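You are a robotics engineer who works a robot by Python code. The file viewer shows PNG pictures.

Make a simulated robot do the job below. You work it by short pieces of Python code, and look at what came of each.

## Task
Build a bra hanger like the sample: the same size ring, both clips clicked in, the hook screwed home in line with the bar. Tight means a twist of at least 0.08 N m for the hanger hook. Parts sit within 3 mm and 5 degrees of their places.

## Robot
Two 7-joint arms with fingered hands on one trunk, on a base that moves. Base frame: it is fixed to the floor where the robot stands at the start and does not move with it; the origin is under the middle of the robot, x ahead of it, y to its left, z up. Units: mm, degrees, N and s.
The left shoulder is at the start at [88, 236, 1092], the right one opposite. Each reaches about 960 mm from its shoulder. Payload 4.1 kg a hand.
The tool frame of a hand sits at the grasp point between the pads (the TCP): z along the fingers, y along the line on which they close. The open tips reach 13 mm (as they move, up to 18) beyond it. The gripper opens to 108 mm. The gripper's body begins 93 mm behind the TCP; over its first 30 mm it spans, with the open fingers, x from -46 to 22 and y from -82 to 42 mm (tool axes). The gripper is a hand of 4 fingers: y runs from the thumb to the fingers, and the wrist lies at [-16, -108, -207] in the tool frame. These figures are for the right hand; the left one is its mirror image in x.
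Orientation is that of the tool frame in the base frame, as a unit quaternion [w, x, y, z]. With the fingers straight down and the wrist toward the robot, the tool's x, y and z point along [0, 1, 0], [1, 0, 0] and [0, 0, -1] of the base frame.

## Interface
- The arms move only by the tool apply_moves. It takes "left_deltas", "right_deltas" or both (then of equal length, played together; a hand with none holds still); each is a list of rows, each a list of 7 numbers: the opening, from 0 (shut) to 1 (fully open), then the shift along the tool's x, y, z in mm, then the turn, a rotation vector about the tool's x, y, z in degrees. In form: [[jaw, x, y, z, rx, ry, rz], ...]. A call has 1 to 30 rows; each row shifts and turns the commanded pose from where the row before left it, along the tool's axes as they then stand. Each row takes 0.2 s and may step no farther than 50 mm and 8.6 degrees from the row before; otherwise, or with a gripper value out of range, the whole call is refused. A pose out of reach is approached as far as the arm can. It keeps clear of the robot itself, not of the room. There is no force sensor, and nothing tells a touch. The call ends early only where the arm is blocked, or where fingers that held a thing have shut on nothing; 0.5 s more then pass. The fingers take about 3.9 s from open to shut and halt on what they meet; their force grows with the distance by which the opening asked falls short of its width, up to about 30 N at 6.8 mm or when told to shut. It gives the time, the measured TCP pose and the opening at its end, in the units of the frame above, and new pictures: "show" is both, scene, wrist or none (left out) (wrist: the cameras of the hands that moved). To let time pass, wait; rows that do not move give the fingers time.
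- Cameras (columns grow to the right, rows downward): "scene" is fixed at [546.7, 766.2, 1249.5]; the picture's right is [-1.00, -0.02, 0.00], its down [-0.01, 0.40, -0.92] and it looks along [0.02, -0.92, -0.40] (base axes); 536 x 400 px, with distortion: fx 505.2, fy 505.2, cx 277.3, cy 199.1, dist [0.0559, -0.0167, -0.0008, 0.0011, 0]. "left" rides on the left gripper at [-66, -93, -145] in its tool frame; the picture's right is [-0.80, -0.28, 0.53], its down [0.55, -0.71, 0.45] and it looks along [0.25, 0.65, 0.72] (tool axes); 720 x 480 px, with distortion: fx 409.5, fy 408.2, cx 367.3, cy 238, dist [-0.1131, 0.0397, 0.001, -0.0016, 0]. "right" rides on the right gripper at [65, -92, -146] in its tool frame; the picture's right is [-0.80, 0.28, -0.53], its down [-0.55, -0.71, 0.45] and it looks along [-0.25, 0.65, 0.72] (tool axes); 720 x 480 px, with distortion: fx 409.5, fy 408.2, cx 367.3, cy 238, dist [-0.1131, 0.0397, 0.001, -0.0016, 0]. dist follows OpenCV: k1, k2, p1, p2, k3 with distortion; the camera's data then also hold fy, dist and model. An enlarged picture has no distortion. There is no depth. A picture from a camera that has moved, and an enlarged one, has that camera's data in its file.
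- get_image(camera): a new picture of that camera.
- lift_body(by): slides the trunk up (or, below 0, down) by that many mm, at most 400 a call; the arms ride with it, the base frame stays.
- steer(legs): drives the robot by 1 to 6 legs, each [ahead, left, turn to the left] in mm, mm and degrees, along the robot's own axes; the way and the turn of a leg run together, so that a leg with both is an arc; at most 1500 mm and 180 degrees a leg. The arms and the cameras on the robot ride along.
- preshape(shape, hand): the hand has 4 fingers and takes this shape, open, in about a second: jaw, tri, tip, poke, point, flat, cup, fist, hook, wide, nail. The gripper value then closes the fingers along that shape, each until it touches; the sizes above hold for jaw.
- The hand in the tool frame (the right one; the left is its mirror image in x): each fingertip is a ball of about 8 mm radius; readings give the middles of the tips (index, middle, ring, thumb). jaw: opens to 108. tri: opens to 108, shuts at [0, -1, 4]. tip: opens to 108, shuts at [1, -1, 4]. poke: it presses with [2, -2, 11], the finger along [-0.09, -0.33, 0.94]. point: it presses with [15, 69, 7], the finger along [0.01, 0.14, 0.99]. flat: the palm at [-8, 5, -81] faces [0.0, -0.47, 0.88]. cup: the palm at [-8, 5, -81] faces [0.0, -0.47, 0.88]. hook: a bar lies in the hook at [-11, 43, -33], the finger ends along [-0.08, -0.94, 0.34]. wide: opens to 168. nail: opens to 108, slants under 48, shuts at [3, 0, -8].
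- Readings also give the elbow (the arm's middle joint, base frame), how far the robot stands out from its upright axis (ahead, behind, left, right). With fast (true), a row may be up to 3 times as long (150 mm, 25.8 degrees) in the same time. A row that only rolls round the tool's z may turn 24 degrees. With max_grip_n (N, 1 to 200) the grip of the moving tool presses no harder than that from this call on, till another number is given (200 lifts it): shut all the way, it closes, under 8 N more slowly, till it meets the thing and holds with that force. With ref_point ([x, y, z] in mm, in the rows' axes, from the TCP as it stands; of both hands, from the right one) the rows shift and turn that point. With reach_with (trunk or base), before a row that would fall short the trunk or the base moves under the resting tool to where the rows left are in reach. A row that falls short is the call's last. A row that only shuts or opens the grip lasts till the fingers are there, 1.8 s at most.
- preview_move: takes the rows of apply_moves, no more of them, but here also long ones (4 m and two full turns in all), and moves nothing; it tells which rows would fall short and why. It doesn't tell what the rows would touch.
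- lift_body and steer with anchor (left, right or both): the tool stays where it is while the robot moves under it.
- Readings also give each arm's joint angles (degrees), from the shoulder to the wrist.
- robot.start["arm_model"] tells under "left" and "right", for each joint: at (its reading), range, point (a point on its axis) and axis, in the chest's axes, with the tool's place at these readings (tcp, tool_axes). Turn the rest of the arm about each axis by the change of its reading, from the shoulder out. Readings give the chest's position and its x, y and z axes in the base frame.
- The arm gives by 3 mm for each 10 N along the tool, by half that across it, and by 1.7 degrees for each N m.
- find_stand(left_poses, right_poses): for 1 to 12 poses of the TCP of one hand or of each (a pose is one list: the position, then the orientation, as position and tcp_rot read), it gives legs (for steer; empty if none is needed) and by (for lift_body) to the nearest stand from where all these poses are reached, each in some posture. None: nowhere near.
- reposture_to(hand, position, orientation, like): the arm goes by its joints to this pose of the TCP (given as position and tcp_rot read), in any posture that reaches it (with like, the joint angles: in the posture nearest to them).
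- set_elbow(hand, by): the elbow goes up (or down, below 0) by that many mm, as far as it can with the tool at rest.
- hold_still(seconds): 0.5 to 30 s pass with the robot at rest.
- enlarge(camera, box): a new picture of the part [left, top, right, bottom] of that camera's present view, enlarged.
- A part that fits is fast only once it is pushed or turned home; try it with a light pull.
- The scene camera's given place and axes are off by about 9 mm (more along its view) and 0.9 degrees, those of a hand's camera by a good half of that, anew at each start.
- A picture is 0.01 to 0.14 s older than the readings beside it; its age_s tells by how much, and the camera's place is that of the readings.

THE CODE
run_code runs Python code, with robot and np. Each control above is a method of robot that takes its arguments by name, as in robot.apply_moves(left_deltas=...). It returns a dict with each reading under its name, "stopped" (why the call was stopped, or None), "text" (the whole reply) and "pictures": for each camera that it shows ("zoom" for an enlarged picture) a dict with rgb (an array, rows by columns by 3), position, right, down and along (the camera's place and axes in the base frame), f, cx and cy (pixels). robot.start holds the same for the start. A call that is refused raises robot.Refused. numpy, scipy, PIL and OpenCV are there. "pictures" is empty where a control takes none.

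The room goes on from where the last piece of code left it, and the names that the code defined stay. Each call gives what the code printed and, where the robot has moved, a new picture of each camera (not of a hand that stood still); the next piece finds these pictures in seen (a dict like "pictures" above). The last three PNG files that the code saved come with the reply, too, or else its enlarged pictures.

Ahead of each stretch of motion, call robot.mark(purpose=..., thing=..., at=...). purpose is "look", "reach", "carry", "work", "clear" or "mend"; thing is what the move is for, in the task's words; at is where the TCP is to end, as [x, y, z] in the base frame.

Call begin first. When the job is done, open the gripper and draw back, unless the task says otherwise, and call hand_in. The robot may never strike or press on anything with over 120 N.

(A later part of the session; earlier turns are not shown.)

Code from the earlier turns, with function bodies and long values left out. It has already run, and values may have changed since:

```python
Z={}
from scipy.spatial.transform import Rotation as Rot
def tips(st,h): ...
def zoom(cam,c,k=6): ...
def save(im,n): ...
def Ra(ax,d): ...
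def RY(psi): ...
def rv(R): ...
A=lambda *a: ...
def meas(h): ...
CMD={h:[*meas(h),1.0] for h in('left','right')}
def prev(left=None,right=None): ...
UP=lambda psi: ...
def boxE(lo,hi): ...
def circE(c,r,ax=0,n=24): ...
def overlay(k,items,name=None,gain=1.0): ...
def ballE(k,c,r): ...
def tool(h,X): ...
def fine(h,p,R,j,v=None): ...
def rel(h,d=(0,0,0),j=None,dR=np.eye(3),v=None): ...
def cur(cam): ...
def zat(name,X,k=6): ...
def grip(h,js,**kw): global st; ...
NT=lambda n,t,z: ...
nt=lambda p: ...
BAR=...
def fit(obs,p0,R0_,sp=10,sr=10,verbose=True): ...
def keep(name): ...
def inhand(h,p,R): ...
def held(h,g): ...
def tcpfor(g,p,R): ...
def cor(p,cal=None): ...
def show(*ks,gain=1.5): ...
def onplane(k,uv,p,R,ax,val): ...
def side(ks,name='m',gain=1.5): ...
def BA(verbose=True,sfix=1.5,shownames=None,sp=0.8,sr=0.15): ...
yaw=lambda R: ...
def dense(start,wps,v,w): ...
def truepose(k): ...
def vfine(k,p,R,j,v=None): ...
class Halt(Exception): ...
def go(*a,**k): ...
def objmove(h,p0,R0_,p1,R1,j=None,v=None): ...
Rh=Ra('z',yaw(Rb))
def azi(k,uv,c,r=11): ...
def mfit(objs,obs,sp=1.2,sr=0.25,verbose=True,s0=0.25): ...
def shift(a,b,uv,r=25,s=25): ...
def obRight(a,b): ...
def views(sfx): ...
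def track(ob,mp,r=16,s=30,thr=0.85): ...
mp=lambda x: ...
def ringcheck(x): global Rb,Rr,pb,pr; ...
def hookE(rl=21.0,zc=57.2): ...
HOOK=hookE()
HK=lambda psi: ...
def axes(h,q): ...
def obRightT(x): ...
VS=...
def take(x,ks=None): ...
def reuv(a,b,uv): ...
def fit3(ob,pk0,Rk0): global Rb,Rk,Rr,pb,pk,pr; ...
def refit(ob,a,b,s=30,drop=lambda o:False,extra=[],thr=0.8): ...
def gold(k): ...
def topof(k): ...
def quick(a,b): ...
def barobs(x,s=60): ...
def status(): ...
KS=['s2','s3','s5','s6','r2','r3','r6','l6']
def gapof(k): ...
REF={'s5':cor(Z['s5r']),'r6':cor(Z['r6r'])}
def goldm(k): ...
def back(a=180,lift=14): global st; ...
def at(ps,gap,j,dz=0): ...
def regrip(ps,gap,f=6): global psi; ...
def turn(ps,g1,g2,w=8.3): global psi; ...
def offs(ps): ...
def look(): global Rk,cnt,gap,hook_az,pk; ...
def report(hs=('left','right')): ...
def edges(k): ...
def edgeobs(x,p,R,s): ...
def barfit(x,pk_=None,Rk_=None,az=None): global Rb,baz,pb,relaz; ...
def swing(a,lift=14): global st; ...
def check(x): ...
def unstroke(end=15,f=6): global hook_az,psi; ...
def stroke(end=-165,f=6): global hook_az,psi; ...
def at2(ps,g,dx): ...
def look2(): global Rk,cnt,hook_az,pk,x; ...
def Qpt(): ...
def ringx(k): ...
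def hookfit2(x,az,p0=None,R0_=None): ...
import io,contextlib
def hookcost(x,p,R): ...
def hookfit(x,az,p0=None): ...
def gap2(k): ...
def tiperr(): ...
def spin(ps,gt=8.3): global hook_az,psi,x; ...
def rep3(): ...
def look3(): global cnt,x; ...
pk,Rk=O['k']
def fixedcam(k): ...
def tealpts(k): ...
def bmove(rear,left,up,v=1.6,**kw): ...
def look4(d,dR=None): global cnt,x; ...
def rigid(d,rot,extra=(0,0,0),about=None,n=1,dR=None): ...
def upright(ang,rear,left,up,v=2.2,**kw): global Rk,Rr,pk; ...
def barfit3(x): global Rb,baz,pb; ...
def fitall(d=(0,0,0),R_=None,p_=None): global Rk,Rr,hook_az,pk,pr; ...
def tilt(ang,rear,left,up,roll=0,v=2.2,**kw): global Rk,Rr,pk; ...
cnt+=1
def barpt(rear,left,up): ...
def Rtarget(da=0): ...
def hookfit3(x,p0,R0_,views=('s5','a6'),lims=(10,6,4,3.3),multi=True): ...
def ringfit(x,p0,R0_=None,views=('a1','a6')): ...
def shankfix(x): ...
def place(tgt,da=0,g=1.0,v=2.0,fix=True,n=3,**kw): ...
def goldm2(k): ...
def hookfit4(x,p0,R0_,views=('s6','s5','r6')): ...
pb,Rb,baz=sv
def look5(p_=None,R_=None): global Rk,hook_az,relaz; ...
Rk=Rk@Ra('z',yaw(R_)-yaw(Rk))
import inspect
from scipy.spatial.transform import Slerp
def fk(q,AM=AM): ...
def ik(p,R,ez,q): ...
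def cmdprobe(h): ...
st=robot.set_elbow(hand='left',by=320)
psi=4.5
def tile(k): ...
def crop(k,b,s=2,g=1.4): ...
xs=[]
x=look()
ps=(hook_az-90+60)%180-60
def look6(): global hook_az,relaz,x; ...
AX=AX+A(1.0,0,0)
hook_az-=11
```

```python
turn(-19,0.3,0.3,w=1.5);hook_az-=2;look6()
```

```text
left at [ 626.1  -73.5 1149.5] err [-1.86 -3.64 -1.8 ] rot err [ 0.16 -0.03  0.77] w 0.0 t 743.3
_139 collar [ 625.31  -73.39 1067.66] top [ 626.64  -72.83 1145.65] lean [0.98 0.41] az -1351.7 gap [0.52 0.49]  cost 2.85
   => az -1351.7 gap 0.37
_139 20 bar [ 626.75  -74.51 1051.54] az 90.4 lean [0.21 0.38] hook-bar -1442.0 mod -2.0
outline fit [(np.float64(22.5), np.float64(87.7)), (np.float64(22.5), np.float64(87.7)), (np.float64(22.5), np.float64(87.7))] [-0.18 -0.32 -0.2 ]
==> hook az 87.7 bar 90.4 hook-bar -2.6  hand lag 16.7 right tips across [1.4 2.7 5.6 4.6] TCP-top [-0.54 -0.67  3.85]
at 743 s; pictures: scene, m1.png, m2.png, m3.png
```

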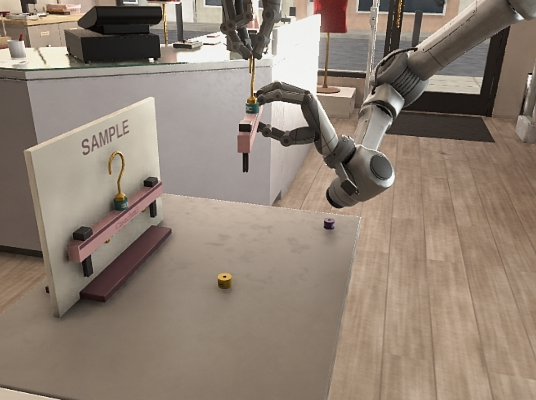

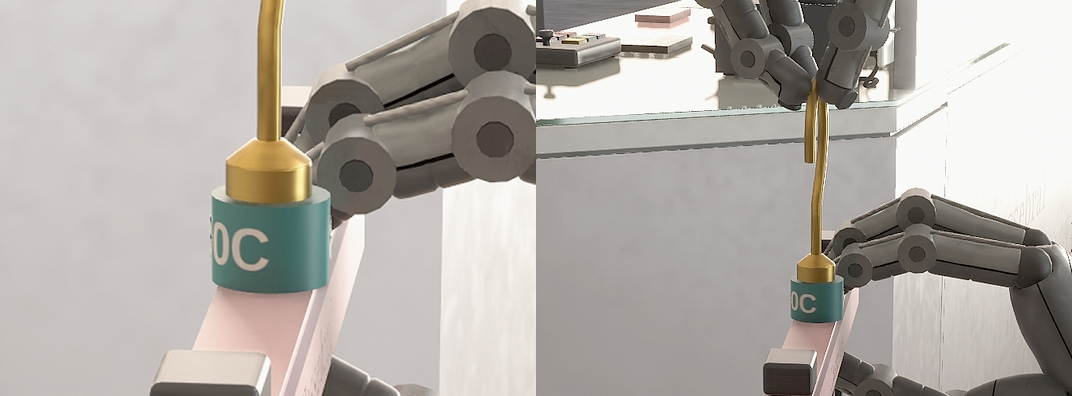

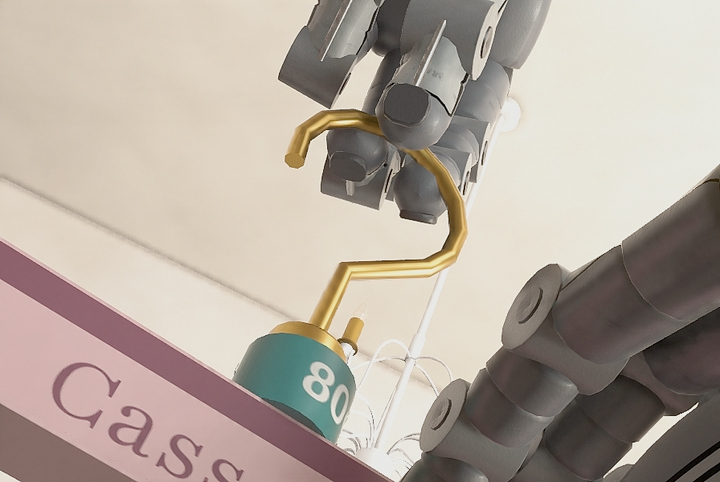

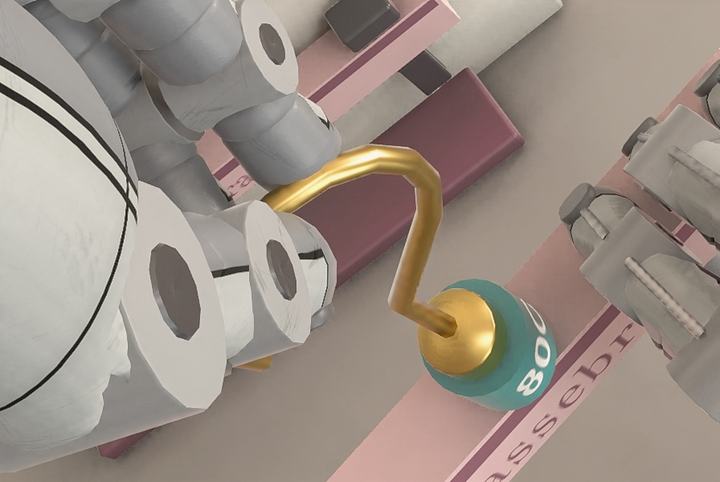

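```python
sv=(pb.copy(),Rb.copy(),baz,relaz)
for k,az in(('_12',-75),('_13',-75),('_14',15),('_15',15),('_16',15),('_17',15),('_18',15),('_19',30),('_20',60)):
    best=None
    for a in(az,az+180):
        with contextlib.redirect_stdout(io.StringIO()) as f: p_,R_=hookfit(k,a)
        c=float(f.getvalue().split('cost')[-1].split()[0])
        if best is None or c<best[0]:best=(c,p_,R_)
    try: barfit(k,best[1],best[2],yaw(best[2]))
    except Exception as e: print(k,e)
pb,Rb,baz,relaz=sv
```

```text
_12 19 bar [ 626.03  -75.57 1052.15] az 88.9 lean [ 1.83 -0.3 ] hook-bar 12.2 mod 12.2
_13 20 bar [ 625.51  -73.95 1050.9 ] az 89.0 lean [ 0.56 -0.27] hook-bar 12.2 mod 12.2
_14 18 bar [ 629.02  -74.   1051.92] az 82.7 lean [-3.44  0.15] hook-bar -69.7 mod -69.7
_15 19 bar [ 627.58  -73.93 1050.47] az 86.4 lean [-0.84  0.58] hook-bar -69.8 mod -69.8
_16 18 bar [ 629.19  -73.36 1051.73] az 83.2 lean [-1.2  -0.19] hook-bar -69.8 mod -69.8
_17 17 bar [ 631.87  -75.14 1049.84] az 79.4 lean [-1.72 -0.37] hook-bar -69.3 mod -69.3
_18 18 bar [ 629.22  -74.14 1051.21] az 84.5 lean [-0.65 -0.37] hook-bar -69.6 mod -69.6
_19 20 bar [ 623.68  -75.21 1050.28] az 96.2 lean [2.77 0.43] hook-bar -63.4 mod -63.4
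_20 20 bar [ 624.96  -74.5  1049.28] az 93.1 lean [1.29 0.53] hook-bar -19.1 mod -19.1
at 743 s; pictures: none, as the robot has not moved
```

```python
go(left=[at(-27,0.2,0)],w=1.6,max_grip_n=20);psi=-27;hook_az-=3;look6();print(st['left_fingertips'])
```

```text
left at [ 627.5  -74.5 1150.4] err [-0.55 -4.55 -0.8 ] rot err [-0.04 -0.16  0.18] w 0.0 t 745.0
_140 collar [ 627.68  -72.79 1065.17] top [ 628.75  -68.28 1143.03] lean [0.79 3.31] az -1354.3 gap [0.75 0.78]  cost 2.75
   => az -1354.3 gap 0.08
_140 17 bar [ 627.98  -74.33 1046.77] az 88.1 lean [0.86 3.29] hook-bar -1442.4 mod -2.4
outline fit [(np.float64(20.4), np.float64(85.7)), (np.float64(20.4), np.float64(85.7)), (np.float64(20.4), np.float64(85.7))] [-0.2  -0.36 -0.19]
==> hook az 85.7 bar 88.1 hook-bar -2.4  hand lag 22.7 right tips across [ 1.5 -0.2  1.   2. ] TCP-top [-1.25 -6.22  7.37]
[[-11.7, 5.1, 4.6], [10.6, 2.8, 3.4], [26.7, -4.4, -71.5], [-1.6, -2.0, 1.3]]
at 745 s; pictures: scene, right, left, m1.png, m2.png, m3.png
```

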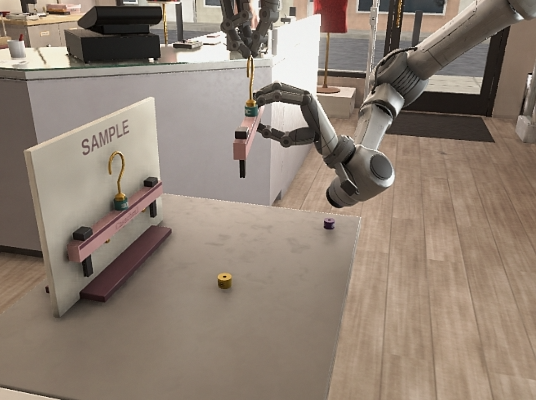

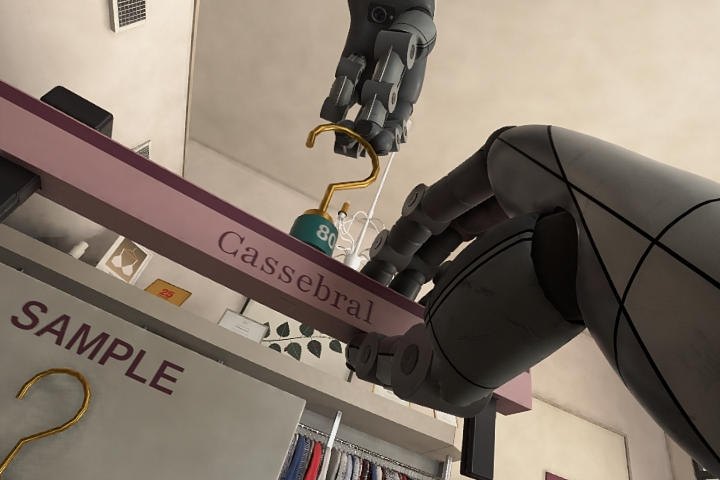

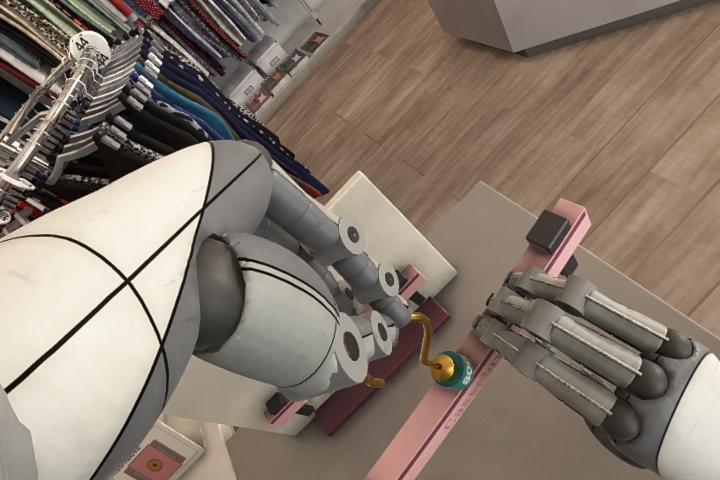

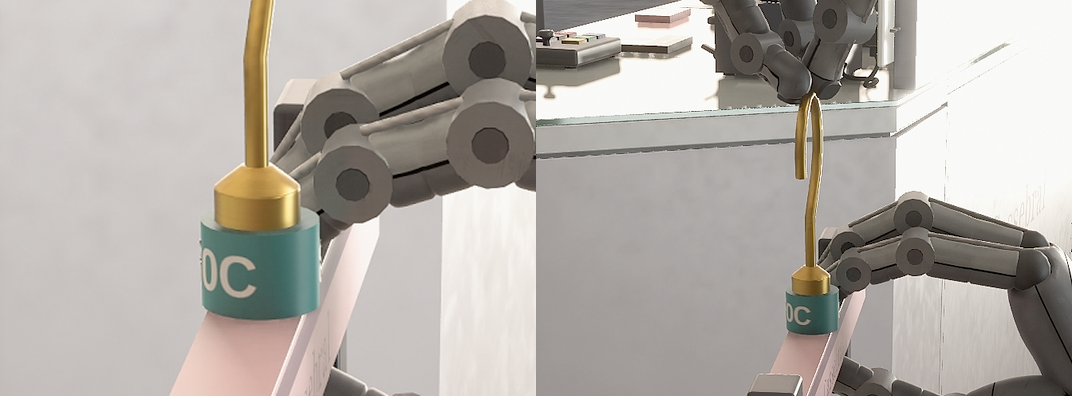

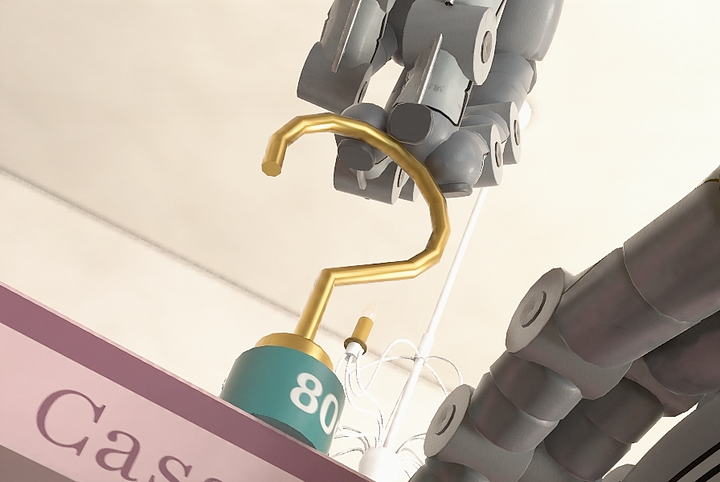

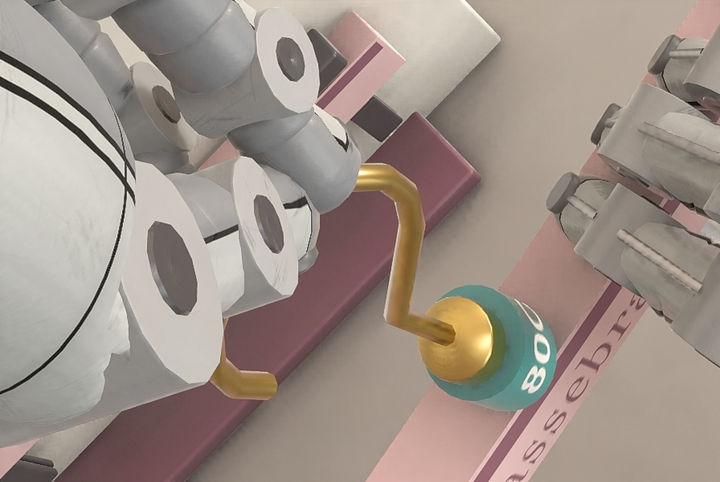

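```python
Z['rf_140']=robot.get_image(camera='right')['pictures']['right']
side(['r2_136','r2_139'],'m1');side(['r3_136','r3_139'],'m2');side(['r6_136','r6_139'],'m3')
print(st['text'])
```

```text
time_s: 745.0
left_position: [627.5, -74.5, 1150.4]
left_tcp_rot: [0.001, 0.852, 0.524, 0.001]
left_width: 0.0
left_shape: tri
left_fingertips: [[-11.7, 5.1, 4.6], [10.6, 2.8, 3.4], [26.7, -4.4, -71.5], [-1.6, -2.0, 1.3]]
left_joint angles: [101.7, 39.1, -91.6, 112.4, 61.9, -59.2, 80.3]
left_elbow: [452.8, 318.4, 1421.9]
right_position: [623.1, -116.3, 1035.8]
right_tcp_rot: [0.489, 0.509, 0.493, 0.508]
right_width: 24.8
right_shape: jaw
right_fingertips: [[7.7, 18.1, 2.2], [-8.8, 20.3, 3.4], [-26.8, 22.2, 1.5], [-0.4, -16.7, 1.2]]
right_joint angles: [39.1, 37.6, -82.9, 89.8, -82.7, -92.2, 125.4]
right_elbow: [319.4, -422.1, 1055.3]
left joints allow a turn about the tool's z of: [150.0, -130.0]
trunk travel left (down, up): [-800.0, 140.0]
robot x, y, heading: [-5.8, 0.4, -0.3]
stands out: [682.0, 289.0, 386.0, 496.0]
chest position: [5.7, -0.9, 1292.4]
chest axes: [[1.0, 0.0, -0.0044], [0.0, 1.0, 0.0006], [0.0044, -0.0006, 1.0]]
at 745 s; pictures: m1.png, m2.png, m3.png
```

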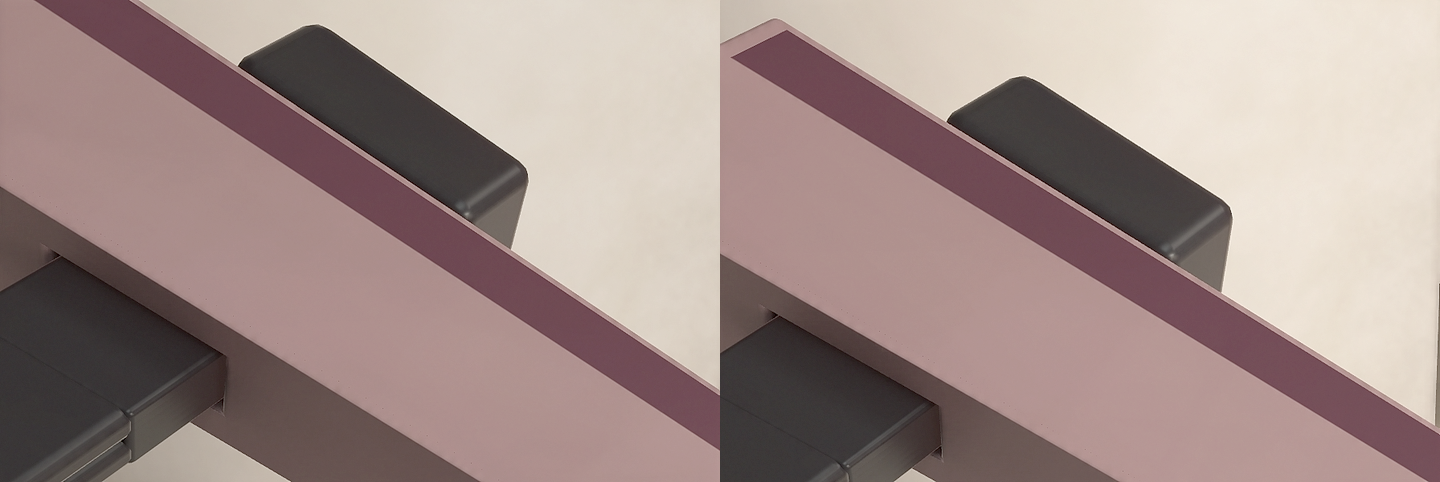

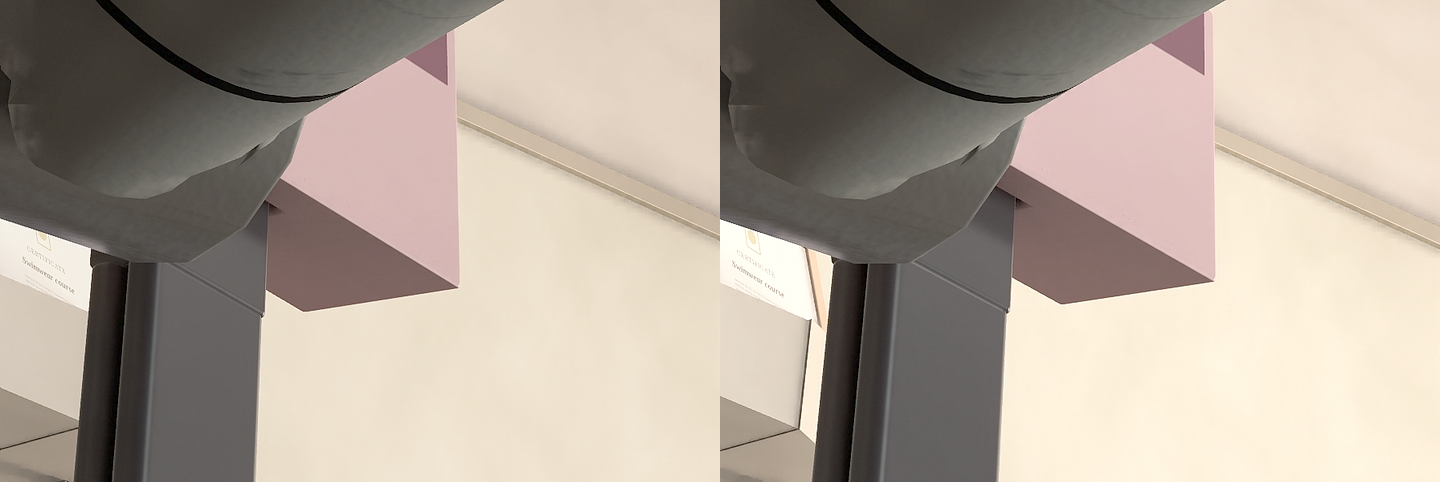

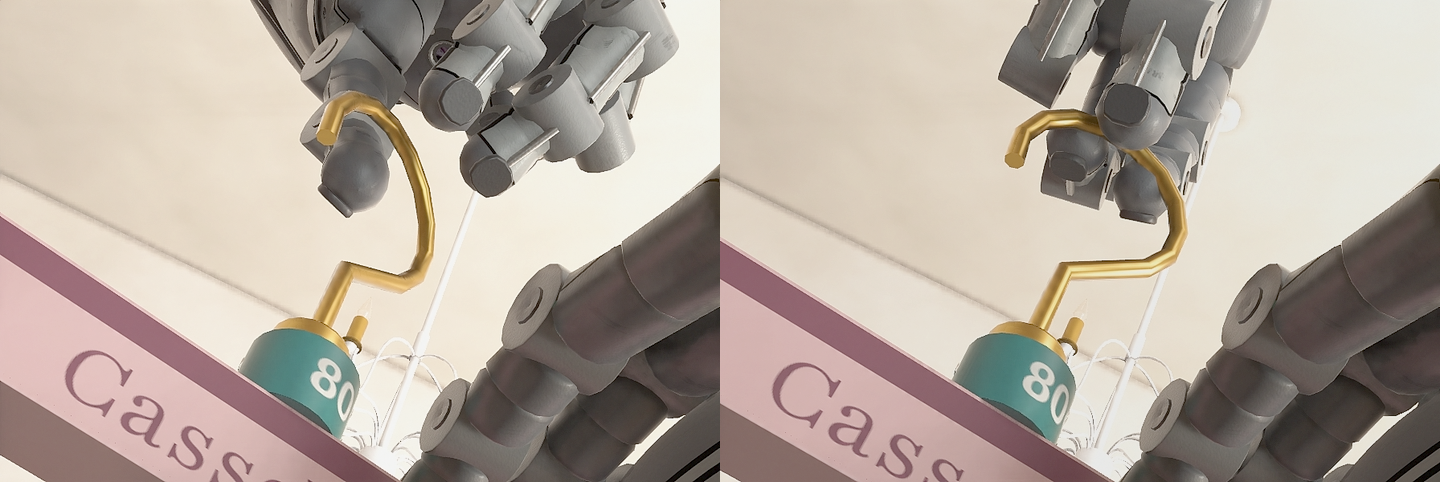

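```python
def ray0(k,uv):
    q=Z[k];v=A((uv[0]-q['cx'])/q['f'],(uv[1]-q['cy'])/q.get('fy',q['f']),1);r=REF['r6'];v=np.c_[r['right'],r['down'],r['along']]@v;return v/np.linalg.norm(v)
def camrot(a,b,F=(('r6',(412,368),20),('r3',(46,264),20))):
    U=[];V=[];cs=[]
    for v,uv,r in F:
        w,c=shift(v+a,v+b,uv,r,25);U.append(ray0(v+a,uv));V.append(ray0(v+b,w));cs.append(c)
    R,e=Rot.align_vectors(U,V);return np.degrees(R.as_rotvec()).round(3),np.round(cs,2),round(e*57.3,3)
np.set_printoptions(precision=3)
for k in(126,127,128,129,130,131,132,133,134,135,137,138,139,140,12,13,14,15,16,17,18,19,20,21):print(k,*camrot('_136','_%d'%k))
np.set_printoptions(precision=2)
```

```text
126 [ 0.    -0.001  0.   ] [0.99 0.51] 0.002
127 [ 0.24  -0.341  0.467] [0.84 0.31] 0.537
128 [ 0.327 -0.275  0.548] [0.98 0.39] 0.29
129 [ 0.575 -0.363  0.515] [0.84 0.44] 0.277
130 [-0.005 -0.003  0.   ] [0.95 0.7 ] 0.001
131 [-0.534  0.262 -0.772] [0.87 0.27] 0.109
132 [-0.006 -0.004 -0.   ] [0.96 0.69] 0.001
133 [ 0.393 -0.255  0.34 ] [0.78 0.5 ] 0.188
134 [ 0.001 -0.001  0.   ] [0.99 0.82] 0.001
135 [ 0.051  0.013 -0.068] [0.87 0.95] 0.007
137 [-0.015 -0.187 -0.056] [0.81 0.94] 0.011
138 [ 0.047 -0.187 -0.144] [0.84 0.97] 0.012
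139 [ 0.015 -0.195 -0.179] [0.84 0.83] 0.011
140 [-0.4    0.161 -0.024] [0.81 0.76] 0.003
12 [ 0.409 -0.387  0.655] [0.87 0.28] 0.346
13 [-0.836  0.228 -0.697] [0.98 0.27] 0.119
14 [ 0.012 -0.353 -0.239] [0.84 0.81] 0.005
15 [ 0.39  -0.334  0.673] [0.91 0.35] 0.354
16 [ 0.397 -0.411  0.411] [0.84 0.47] 0.307
17 [ 0.339 -0.371  0.32 ] [0.93 0.49] 0.309
18 [ 0.36  -0.316  0.619] [0.9  0.48] 0.323
19 [-0.848  0.39  -0.512] [0.86 0.28] 0.11
20 [ 0.334 -0.291  0.635] [0.89 0.36] 0.319
21 [ 0.402 -0.332  0.673] [0.96 0.3 ] 0.358
at 745 s; pictures: none, as the robot has not moved
```

```python
robot.mark(purpose='clear',thing='hook',at=[560,250,1200])
p=CMD['left'][0]
W=[[p+A(0,0,14),RY(-27),0.08,7],[p+A(-5,15,50),RY(-22),0.25],[A(560,250,1200),RY(0),0.7]]
o=prev(left=W);assert 'every row' in o['text']
go(left=W,v=30,w=6)
cnt+=1;x='_%d'%cnt;take(x,KS+['a1','a6']);fitall(p_=A(626,-74,1068),R_=Ra('z',88));a=hookfit4(x,pk,Rk);print('hook-bar',yaw(a[1])-baz,camrot('_136',x));side(['s2'+x,'s5'+x],'m1');side(['r6'+x],'m2');side(['s3'+x],'m3')
```

```text
every row is in reach
left fingertips at the last pose, as now bent (base frame): [[562.0, 234.0, 1192.0], [561.0, 256.0, 1193.0], [553.0, 272.0, 1267.0], [556.0, 243.0, 1195.0]]
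   left at [ 555.8  247.3 1196.4] err [-4.2 -2.7 -3.6] rot err [-0.41 -0.08 -0.  ] w 74.9 t 749.6
bar [ 626.14  -74.24 1050.57] az 87.8 [-0.23  1.35]
cost 2.86166088504786 0.11264394821989823
bar frame (rear,left,up): ring base [ 0.81 -0.18  0.58] ring top [ 0.81 -0.18 16.58] ring lean [-0.  0.] 
 tip [ 0.73  0.41 -7.37] hook top [ 2.48 -1.59 95.59] hook lean [ 0.97 -1.11] az 86.1846799098549 engaged 23.94814138861099 bar up [-0.23  1.35]
outline fit [(np.float64(18.8), np.float64(86.1)), (np.float64(18.8), np.float64(86.1)), (np.float64(18.8), np.float64(86.1))] [-0.21 -0.33 -0.16]
hook-bar -1.7256195417021587 (array([ 0.13, -0.17,  0.39]), array([0.85, 0.59], dtype=float32), np.float64(0.181))
at 750 s; pictures: scene, right, left, m1.png, m2.png, m3.png
```

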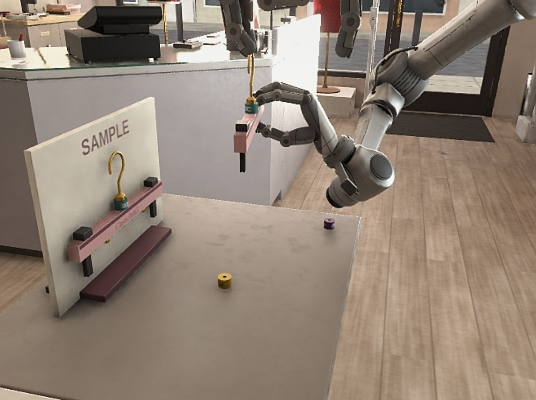

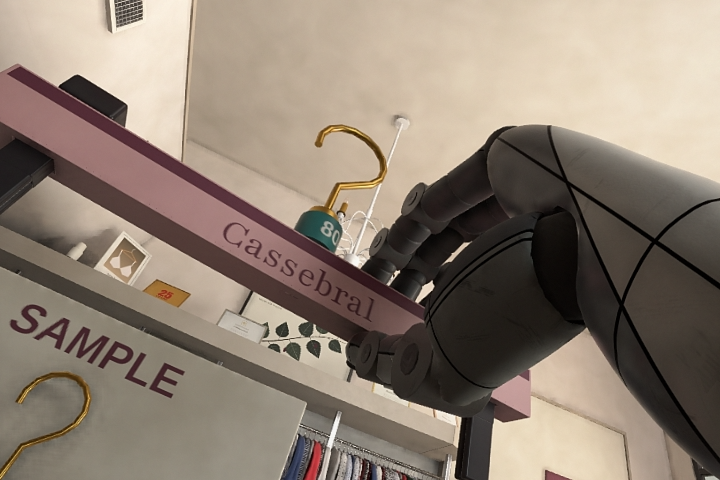

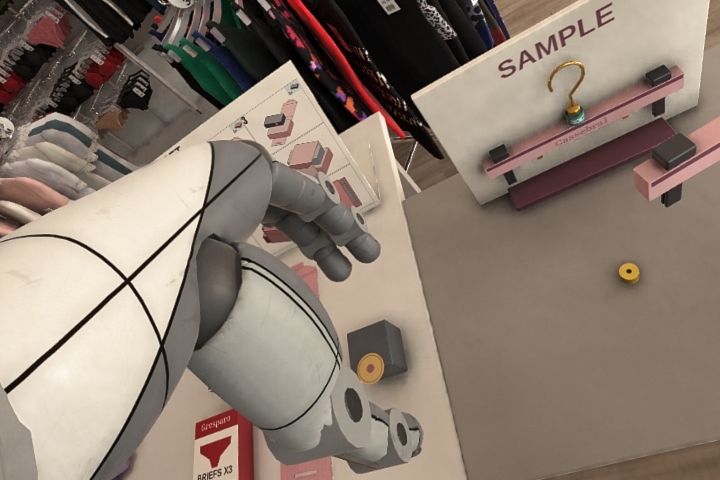

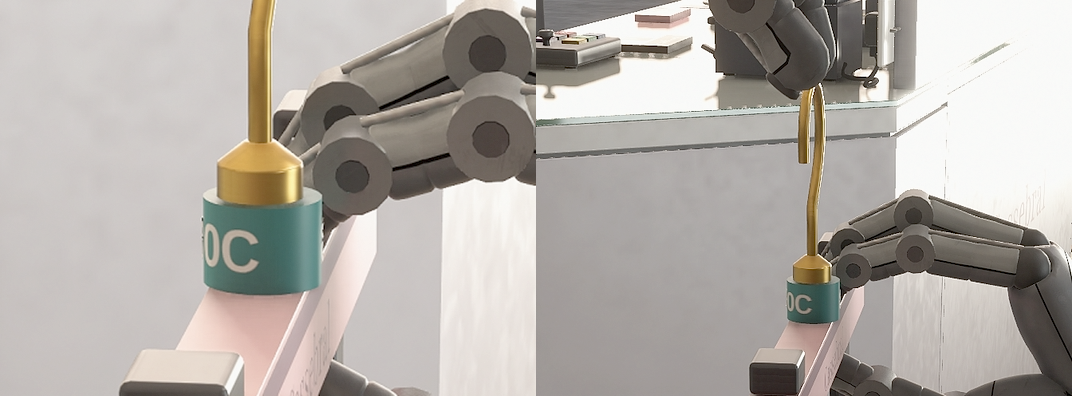

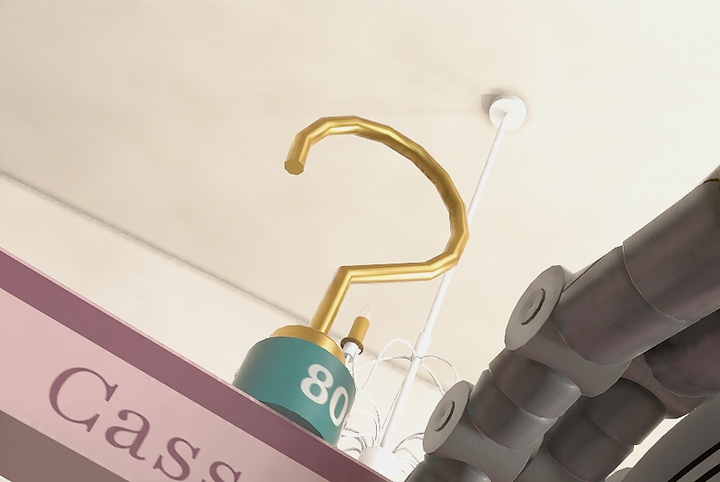

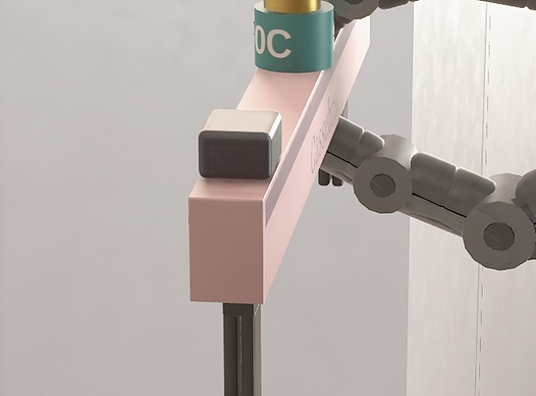

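```python
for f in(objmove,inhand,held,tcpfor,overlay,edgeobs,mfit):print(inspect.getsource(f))
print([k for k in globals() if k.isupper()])
P=np.concatenate([np.array(l) for l in BAR]);print(P.min(0),P.max(0))
print(CMD['right'],meas('right'),((tips(st,'right')-pb)@Rb))
```

```text
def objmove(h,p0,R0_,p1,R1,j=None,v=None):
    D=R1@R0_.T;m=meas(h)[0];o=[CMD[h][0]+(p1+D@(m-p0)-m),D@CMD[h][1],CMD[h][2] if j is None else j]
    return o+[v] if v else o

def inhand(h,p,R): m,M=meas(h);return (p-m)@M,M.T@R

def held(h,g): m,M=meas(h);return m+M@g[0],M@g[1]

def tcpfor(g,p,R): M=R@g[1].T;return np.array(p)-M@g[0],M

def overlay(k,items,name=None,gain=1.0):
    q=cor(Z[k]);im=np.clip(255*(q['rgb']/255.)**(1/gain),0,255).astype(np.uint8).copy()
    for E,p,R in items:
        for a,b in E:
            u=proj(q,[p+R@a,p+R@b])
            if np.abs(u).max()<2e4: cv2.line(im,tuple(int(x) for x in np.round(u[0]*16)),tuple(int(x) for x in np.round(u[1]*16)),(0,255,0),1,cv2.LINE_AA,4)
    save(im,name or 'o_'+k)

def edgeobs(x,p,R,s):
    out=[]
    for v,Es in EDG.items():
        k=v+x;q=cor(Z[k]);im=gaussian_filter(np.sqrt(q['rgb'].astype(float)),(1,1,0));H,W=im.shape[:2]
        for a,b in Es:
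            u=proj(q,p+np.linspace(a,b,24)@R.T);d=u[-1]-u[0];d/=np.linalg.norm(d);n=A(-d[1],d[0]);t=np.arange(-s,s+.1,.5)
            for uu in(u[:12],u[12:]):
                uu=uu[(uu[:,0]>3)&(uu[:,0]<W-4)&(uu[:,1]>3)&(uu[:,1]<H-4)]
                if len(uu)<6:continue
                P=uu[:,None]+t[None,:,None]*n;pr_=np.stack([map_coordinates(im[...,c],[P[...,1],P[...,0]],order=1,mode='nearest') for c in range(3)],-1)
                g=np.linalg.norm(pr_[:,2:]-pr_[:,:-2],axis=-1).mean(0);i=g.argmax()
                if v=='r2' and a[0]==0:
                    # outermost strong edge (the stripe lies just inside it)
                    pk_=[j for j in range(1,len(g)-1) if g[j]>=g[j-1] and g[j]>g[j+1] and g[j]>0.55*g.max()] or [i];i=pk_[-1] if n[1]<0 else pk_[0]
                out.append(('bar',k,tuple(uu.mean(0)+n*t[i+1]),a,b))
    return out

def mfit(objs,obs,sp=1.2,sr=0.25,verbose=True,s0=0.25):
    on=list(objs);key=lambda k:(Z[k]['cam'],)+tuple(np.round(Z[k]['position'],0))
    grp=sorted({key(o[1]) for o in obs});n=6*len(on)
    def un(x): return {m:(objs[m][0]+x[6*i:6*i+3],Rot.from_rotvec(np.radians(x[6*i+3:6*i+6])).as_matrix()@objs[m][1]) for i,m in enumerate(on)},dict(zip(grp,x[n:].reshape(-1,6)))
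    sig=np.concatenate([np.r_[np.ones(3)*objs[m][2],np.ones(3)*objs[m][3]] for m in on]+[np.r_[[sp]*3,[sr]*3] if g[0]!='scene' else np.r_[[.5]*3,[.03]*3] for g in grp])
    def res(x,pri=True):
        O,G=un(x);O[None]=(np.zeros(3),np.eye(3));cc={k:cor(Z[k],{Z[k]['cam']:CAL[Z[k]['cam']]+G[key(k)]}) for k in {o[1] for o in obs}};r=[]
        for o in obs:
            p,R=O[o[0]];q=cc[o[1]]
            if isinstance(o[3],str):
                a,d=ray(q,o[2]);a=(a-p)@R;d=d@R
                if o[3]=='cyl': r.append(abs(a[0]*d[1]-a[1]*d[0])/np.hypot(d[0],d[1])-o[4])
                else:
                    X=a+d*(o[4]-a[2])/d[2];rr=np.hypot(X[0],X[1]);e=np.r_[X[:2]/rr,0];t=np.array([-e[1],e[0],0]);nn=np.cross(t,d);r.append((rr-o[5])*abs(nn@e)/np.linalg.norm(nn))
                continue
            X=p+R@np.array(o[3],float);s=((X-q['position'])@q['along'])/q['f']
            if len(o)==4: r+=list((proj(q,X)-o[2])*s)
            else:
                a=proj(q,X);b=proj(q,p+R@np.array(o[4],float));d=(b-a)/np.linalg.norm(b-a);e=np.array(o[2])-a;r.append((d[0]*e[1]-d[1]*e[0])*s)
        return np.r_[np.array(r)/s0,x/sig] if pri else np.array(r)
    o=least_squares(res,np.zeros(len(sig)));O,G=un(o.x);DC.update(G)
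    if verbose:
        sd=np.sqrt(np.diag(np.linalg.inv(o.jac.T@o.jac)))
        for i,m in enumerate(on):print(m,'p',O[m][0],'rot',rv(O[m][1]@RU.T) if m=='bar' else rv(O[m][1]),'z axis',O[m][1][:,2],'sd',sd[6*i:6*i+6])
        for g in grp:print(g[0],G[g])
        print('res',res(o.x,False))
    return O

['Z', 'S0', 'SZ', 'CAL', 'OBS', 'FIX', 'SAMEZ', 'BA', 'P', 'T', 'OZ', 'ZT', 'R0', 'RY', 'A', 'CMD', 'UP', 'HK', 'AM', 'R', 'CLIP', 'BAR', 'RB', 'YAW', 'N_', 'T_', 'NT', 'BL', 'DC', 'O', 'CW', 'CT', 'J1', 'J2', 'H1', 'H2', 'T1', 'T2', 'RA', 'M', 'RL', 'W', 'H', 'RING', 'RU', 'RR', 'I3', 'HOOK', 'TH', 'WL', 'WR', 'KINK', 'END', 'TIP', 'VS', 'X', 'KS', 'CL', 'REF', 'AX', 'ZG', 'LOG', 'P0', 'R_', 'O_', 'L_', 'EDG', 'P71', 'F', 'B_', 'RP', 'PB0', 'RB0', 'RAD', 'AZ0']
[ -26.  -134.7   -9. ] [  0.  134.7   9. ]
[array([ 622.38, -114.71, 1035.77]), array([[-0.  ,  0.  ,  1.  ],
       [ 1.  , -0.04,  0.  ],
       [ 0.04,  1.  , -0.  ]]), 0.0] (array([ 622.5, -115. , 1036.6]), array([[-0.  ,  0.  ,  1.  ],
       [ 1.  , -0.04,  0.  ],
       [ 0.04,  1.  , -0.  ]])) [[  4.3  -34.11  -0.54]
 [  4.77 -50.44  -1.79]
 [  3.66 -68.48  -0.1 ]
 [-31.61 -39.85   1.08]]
at 750 s; pictures: none, as the robot has not moved
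```

```python
gR=inhand('right',pb,Rb);print(gR)
Rf=Ra('z',-10);pf=A(636,-112,811.3);pf0=pf-Rf[:,1]*10
Z['sc']=robot.get_image(camera='scene')['pictures']['scene'];Z['sc']['cam']='scene'
Z['st']=zoom('scene',(255,250),2.2)
overlay('st',[(BAR,pf0,Rf),(HOOK,pf0+Rf[:,0]*17,np.c_[Rf[:,1],Rf[:,2],Rf[:,0]])],name='m1',gain=1.3)
s_=Slerp([0,1],Rot.from_matrix([Rb,Rf]))
W=[objmove('right',pb,Rb,pb+(pf0-pb)*A(.4,.4,.2),s_(0.45).as_matrix()),objmove('right',pb,Rb,pf0+A(0,0,70),s_(0.95).as_matrix()),objmove('right',pb,Rb,pf0+A(0,0,18),Rf,v=18)]
print([w[0] for w in W],W[-1][1]);o=prev(right=W)
AMR=robot.start['arm_model']['right'];print(AMR['range'],st['right_joint angles'])
```

```text
(array([41.27, 12.38,  3.64]), array([[ 0.06,  1.  ,  0.04],
       [ 1.  , -0.06, -0.01],
       [-0.01,  0.04, -1.  ]]))
[array([ 614.24, -132.14,  991.29]), array([ 612.54, -159.01,  881.26]), array([ 612.42, -158.89,  830.61])] [[ 0.24  0.97  0.  ]
 [ 0.97 -0.24  0.04]
 [ 0.04 -0.01 -1.  ]]
every row is in reach
right fingertips at the last pose, as now bent (base frame): [[632.0, -155.0, 828.0], [629.0, -172.0, 827.0], [626.0, -190.0, 829.0], [595.0, -155.0, 830.0]]
[[-66.0, 170.0], [-23.0, 147.0], [-147.0, 147.0], [2.0, 144.0], [-164.0, 164.0], [-115.0, 115.0], [-172.0, 172.0]] [39.1, 37.4, -82.8, 89.6, -82.7, -92.3, 125.8]
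at 750 s; pictures: scene, m1.png
```

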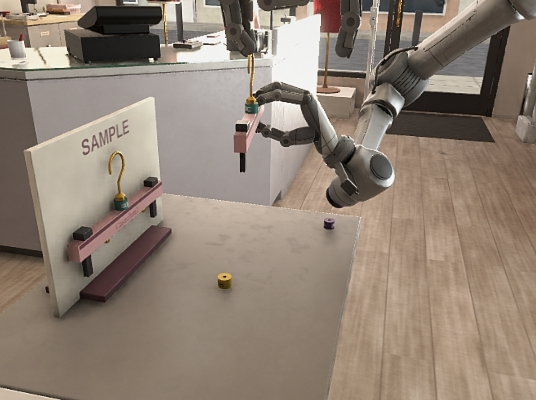

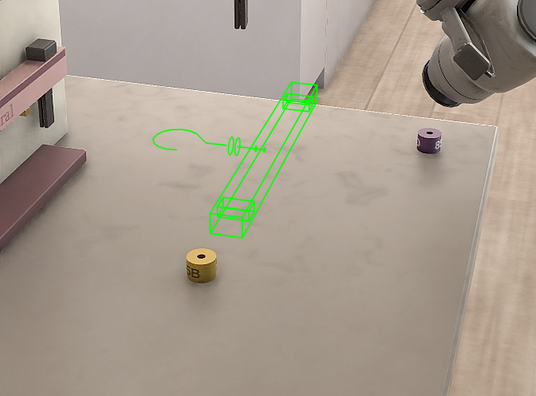

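```python
Rf=Ra('z',-2.5);pf=A(604,-72,811.3);pf0=pf-Rf[:,1]*10
def bx(a,b):
    c=[np.array([(a,b)[i>>k&1][k] for k in range(3)],float) for i in range(8)];return [(c[i],c[i|1<<k]) for i in range(8) for k in range(3) if not i>>k&1]
CLP=bx((-64,100,-9),(14,128,9))+bx((-64,-128,-9),(14,-100,9))
Z['lt']=zoom('left',(620,300),2)
items=[(list(BAR)+CLP,pf,Rf),(HOOK,pf+Rf[:,0]*17,np.c_[Rf[:,1],Rf[:,2],Rf[:,0]])]
overlay('st',items,name='m1',gain=1.3);overlay('lt',items,name='m2',gain=1.3)
s_=Slerp([0,1],Rot.from_matrix([Rb,Rf]))
W=[objmove('right',pb,Rb,pb+(pf0-pb)*A(.3,.4,.2),s_(0.45).as_matrix()),objmove('right',pb,Rb,pf0+A(0,0,70),s_(0.95).as_matrix()),objmove('right',pb,Rb,pf0+A(0,0,20),Rf,v=18)]
print([w[0] for w in W]);o=prev(right=W)
```

```text
[array([ 606.5 , -117.27,  992.39]), array([ 586.7 , -121.56,  881.46]), array([ 586.78, -121.55,  832.61])]
every row is in reach
right fingertips at the last pose, as now bent (base frame): [[606.0, -115.0, 830.0], [605.0, -132.0, 829.0], [604.0, -150.0, 831.0], [569.0, -119.0, 832.0]]
at 750 s; pictures: scene, m1.png, m2.png
```

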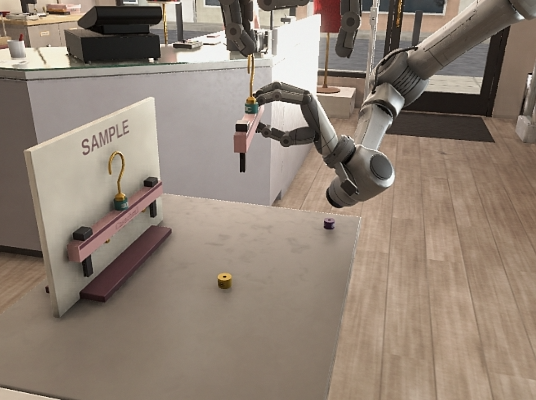

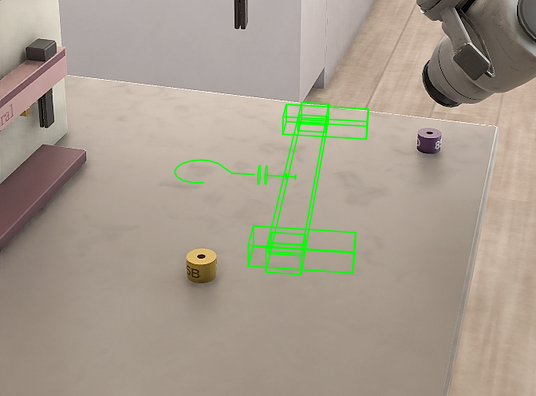

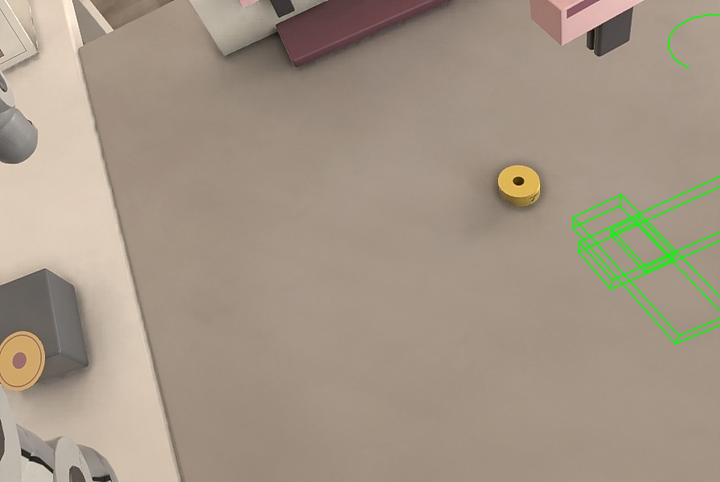

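```python
robot.mark(purpose='carry',thing='bra hanger',at=[587,-112,812])
go(right=W,v=24,w=5.5)
print([l for l in st['text'].split('\n') if 'reach' in l or 'elbow' in l])
VS['t1']=('scene',(262,240),4.5)
def look7():
    global cnt,x,ph,Rh
    cnt+=1;x='_%d'%cnt;take(x,['t1','r2','r3','r6']);barfit3(x)
    m0,M0=MR0;ph,Rh=held('right',((pb-m0)@M0,M0.T@Rb));print('held bar',ph,rv(Rh),'ends z',[(ph+Rh@A(-13,s*134.7,-9))[2].round(1) for s in(1,-1)],'tips z',tips(st,'right')[:,2])
    overlay('t1'+x,[(BAR,ph,Rh)],name='m1',gain=1.3);side(['r6'+x],'m2');side(['t1'+x],'m3')
MR0=(A(622.5,-115,1036.6),Rb@gR[1].T)
look7()
```

```text
right at [ 587.6 -119.4  832.9] err [0.82 2.15 0.29] rot err [-0.16 -0.15 -0.13] w 23.9 t 754.1
['left_elbow: [261.2, 552.5, 1449.1]', 'right_elbow: [320.3, -433.9, 1070.1]']
lost ('bar', 'r3_18', (np.float64(581.873269841075), np.float64(284.07422856241465))) 0.6643605
Traceback (most recent call last):
  File "code265", line 11, in <module>
    look7()
    ~~~~~^^
  File "code265", line 7, in look7
    cnt+=1;x='_%d'%cnt;take(x,['t1','r2','r3','r6']);barfit3(x)
                                                     ~~~~~~~^^^
  File "code210", line 8, in barfit3
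    o=edgeobs(x,p,R,s)+c;p,R=mfit({'bar':(PB0,RB0,A(.7,.25,.6),A(2,.6,2))},o,verbose=False,sp=.3,sr=.1)['bar']
      ~~~~~~~^^^^^^^^^
  File "code159", line 9, in edgeobs
    k=v+x;q=cor(Z[k]);im=gaussian_filter(np.sqrt(q['rgb'].astype(float)),(1,1,0));H,W=im.shape[:2]
                ~^^^
KeyError: 's3_142'
at 754 s; pictures: scene, right, 2153_zoom.png, 2154_zoom.png, 2155_zoom.png
```

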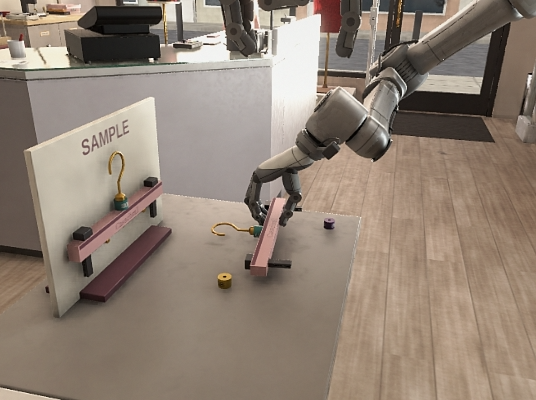

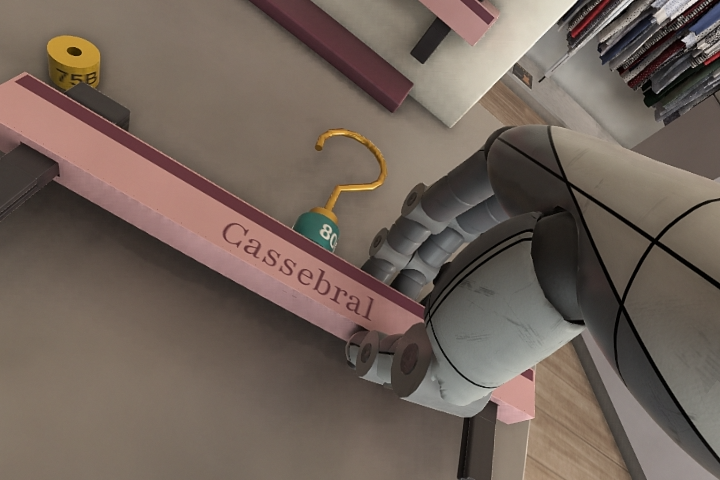

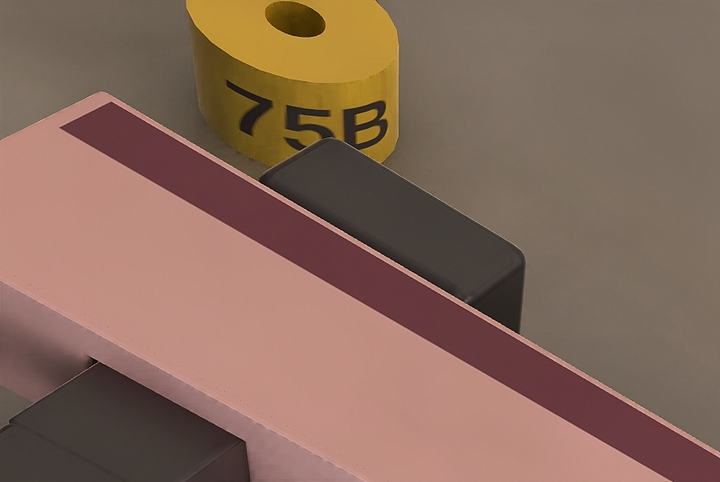

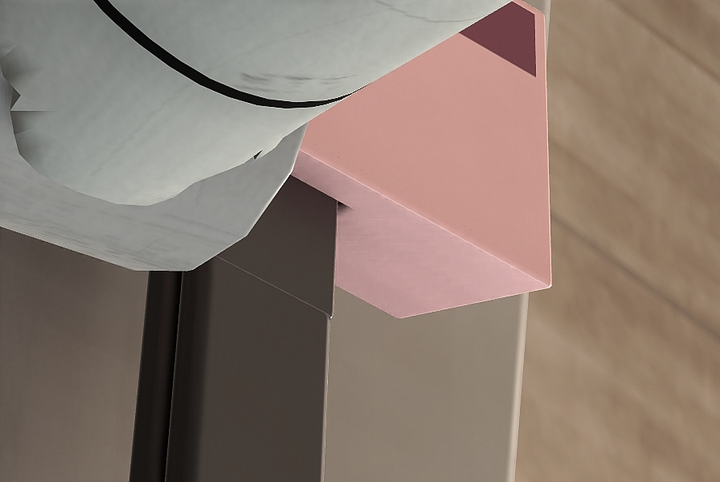

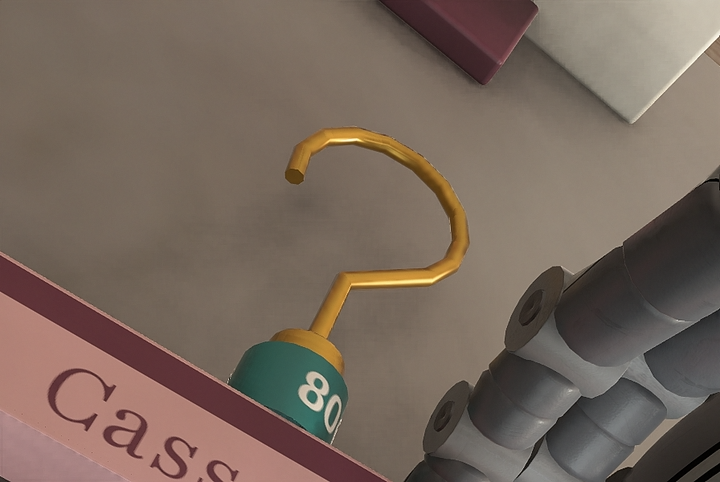

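```python
ph,Rh=held('right',gR);print(ph,rv(Rh),tips(st,'right'))
overlay('t1'+x,[(BAR,ph,Rh)],name='m1',gain=1.3);overlay('r2'+x,[(BAR,pb,Rb)],name='m2',gain=1.3);overlay('r3'+x,[(BAR,pb,Rb)],name='m3',gain=1.3)
o=[('bar','r2'+x,(105,91),(0,134.7,9)),('bar','r3'+x,(552,288),(-26,-134.7,9)),('bar','r3'+x,(401,319),(-26,-134.7,-9)),('bar','r3'+x,(545,12),(0,-134.7,9)),('bar','r2'+x,(719,452),(0,134.7,9),(0,0,9)),('bar','r2'+x,(0,281),(-26,134.7,9),(-26,0,9))]
p_,R_=mfit({'bar':(pb,Rb,1,2)},o,sp=.3,sr=.1)['bar'];m0,M0=MR0;gR2=((p_-m0)@M0,M0.T@R_);ph,Rh=held('right',gR2);print(ph,rv(Rh))
```

```text
[604.51 -79.65 830.83] [-0.   -0.25 -2.84] [[ 607.98 -112.49  829.46]
 [ 606.79 -130.27  829.05]
 [ 604.78 -148.24  830.74]
 [ 570.74 -118.09  832.46]]
bar p [ 628.07  -75.39 1053.16] rot [ 0.73  1.08 -3.23] z axis [-1.    0.06  0.02] sd [0.4  0.74 0.41 0.3  0.58 0.43]
right [-0.05  0.04 -0.3  -0.01 -0.04 -0.  ]
res [-0.13 -0.04  0.13 -0.02 -0.12  0.01  0.08  0.09  0.04 -0.02]
[607.01 -80.92 828.85] [-0.98  1.16 -4.88]
at 754 s; pictures: m1.png, m2.png, m3.png
```

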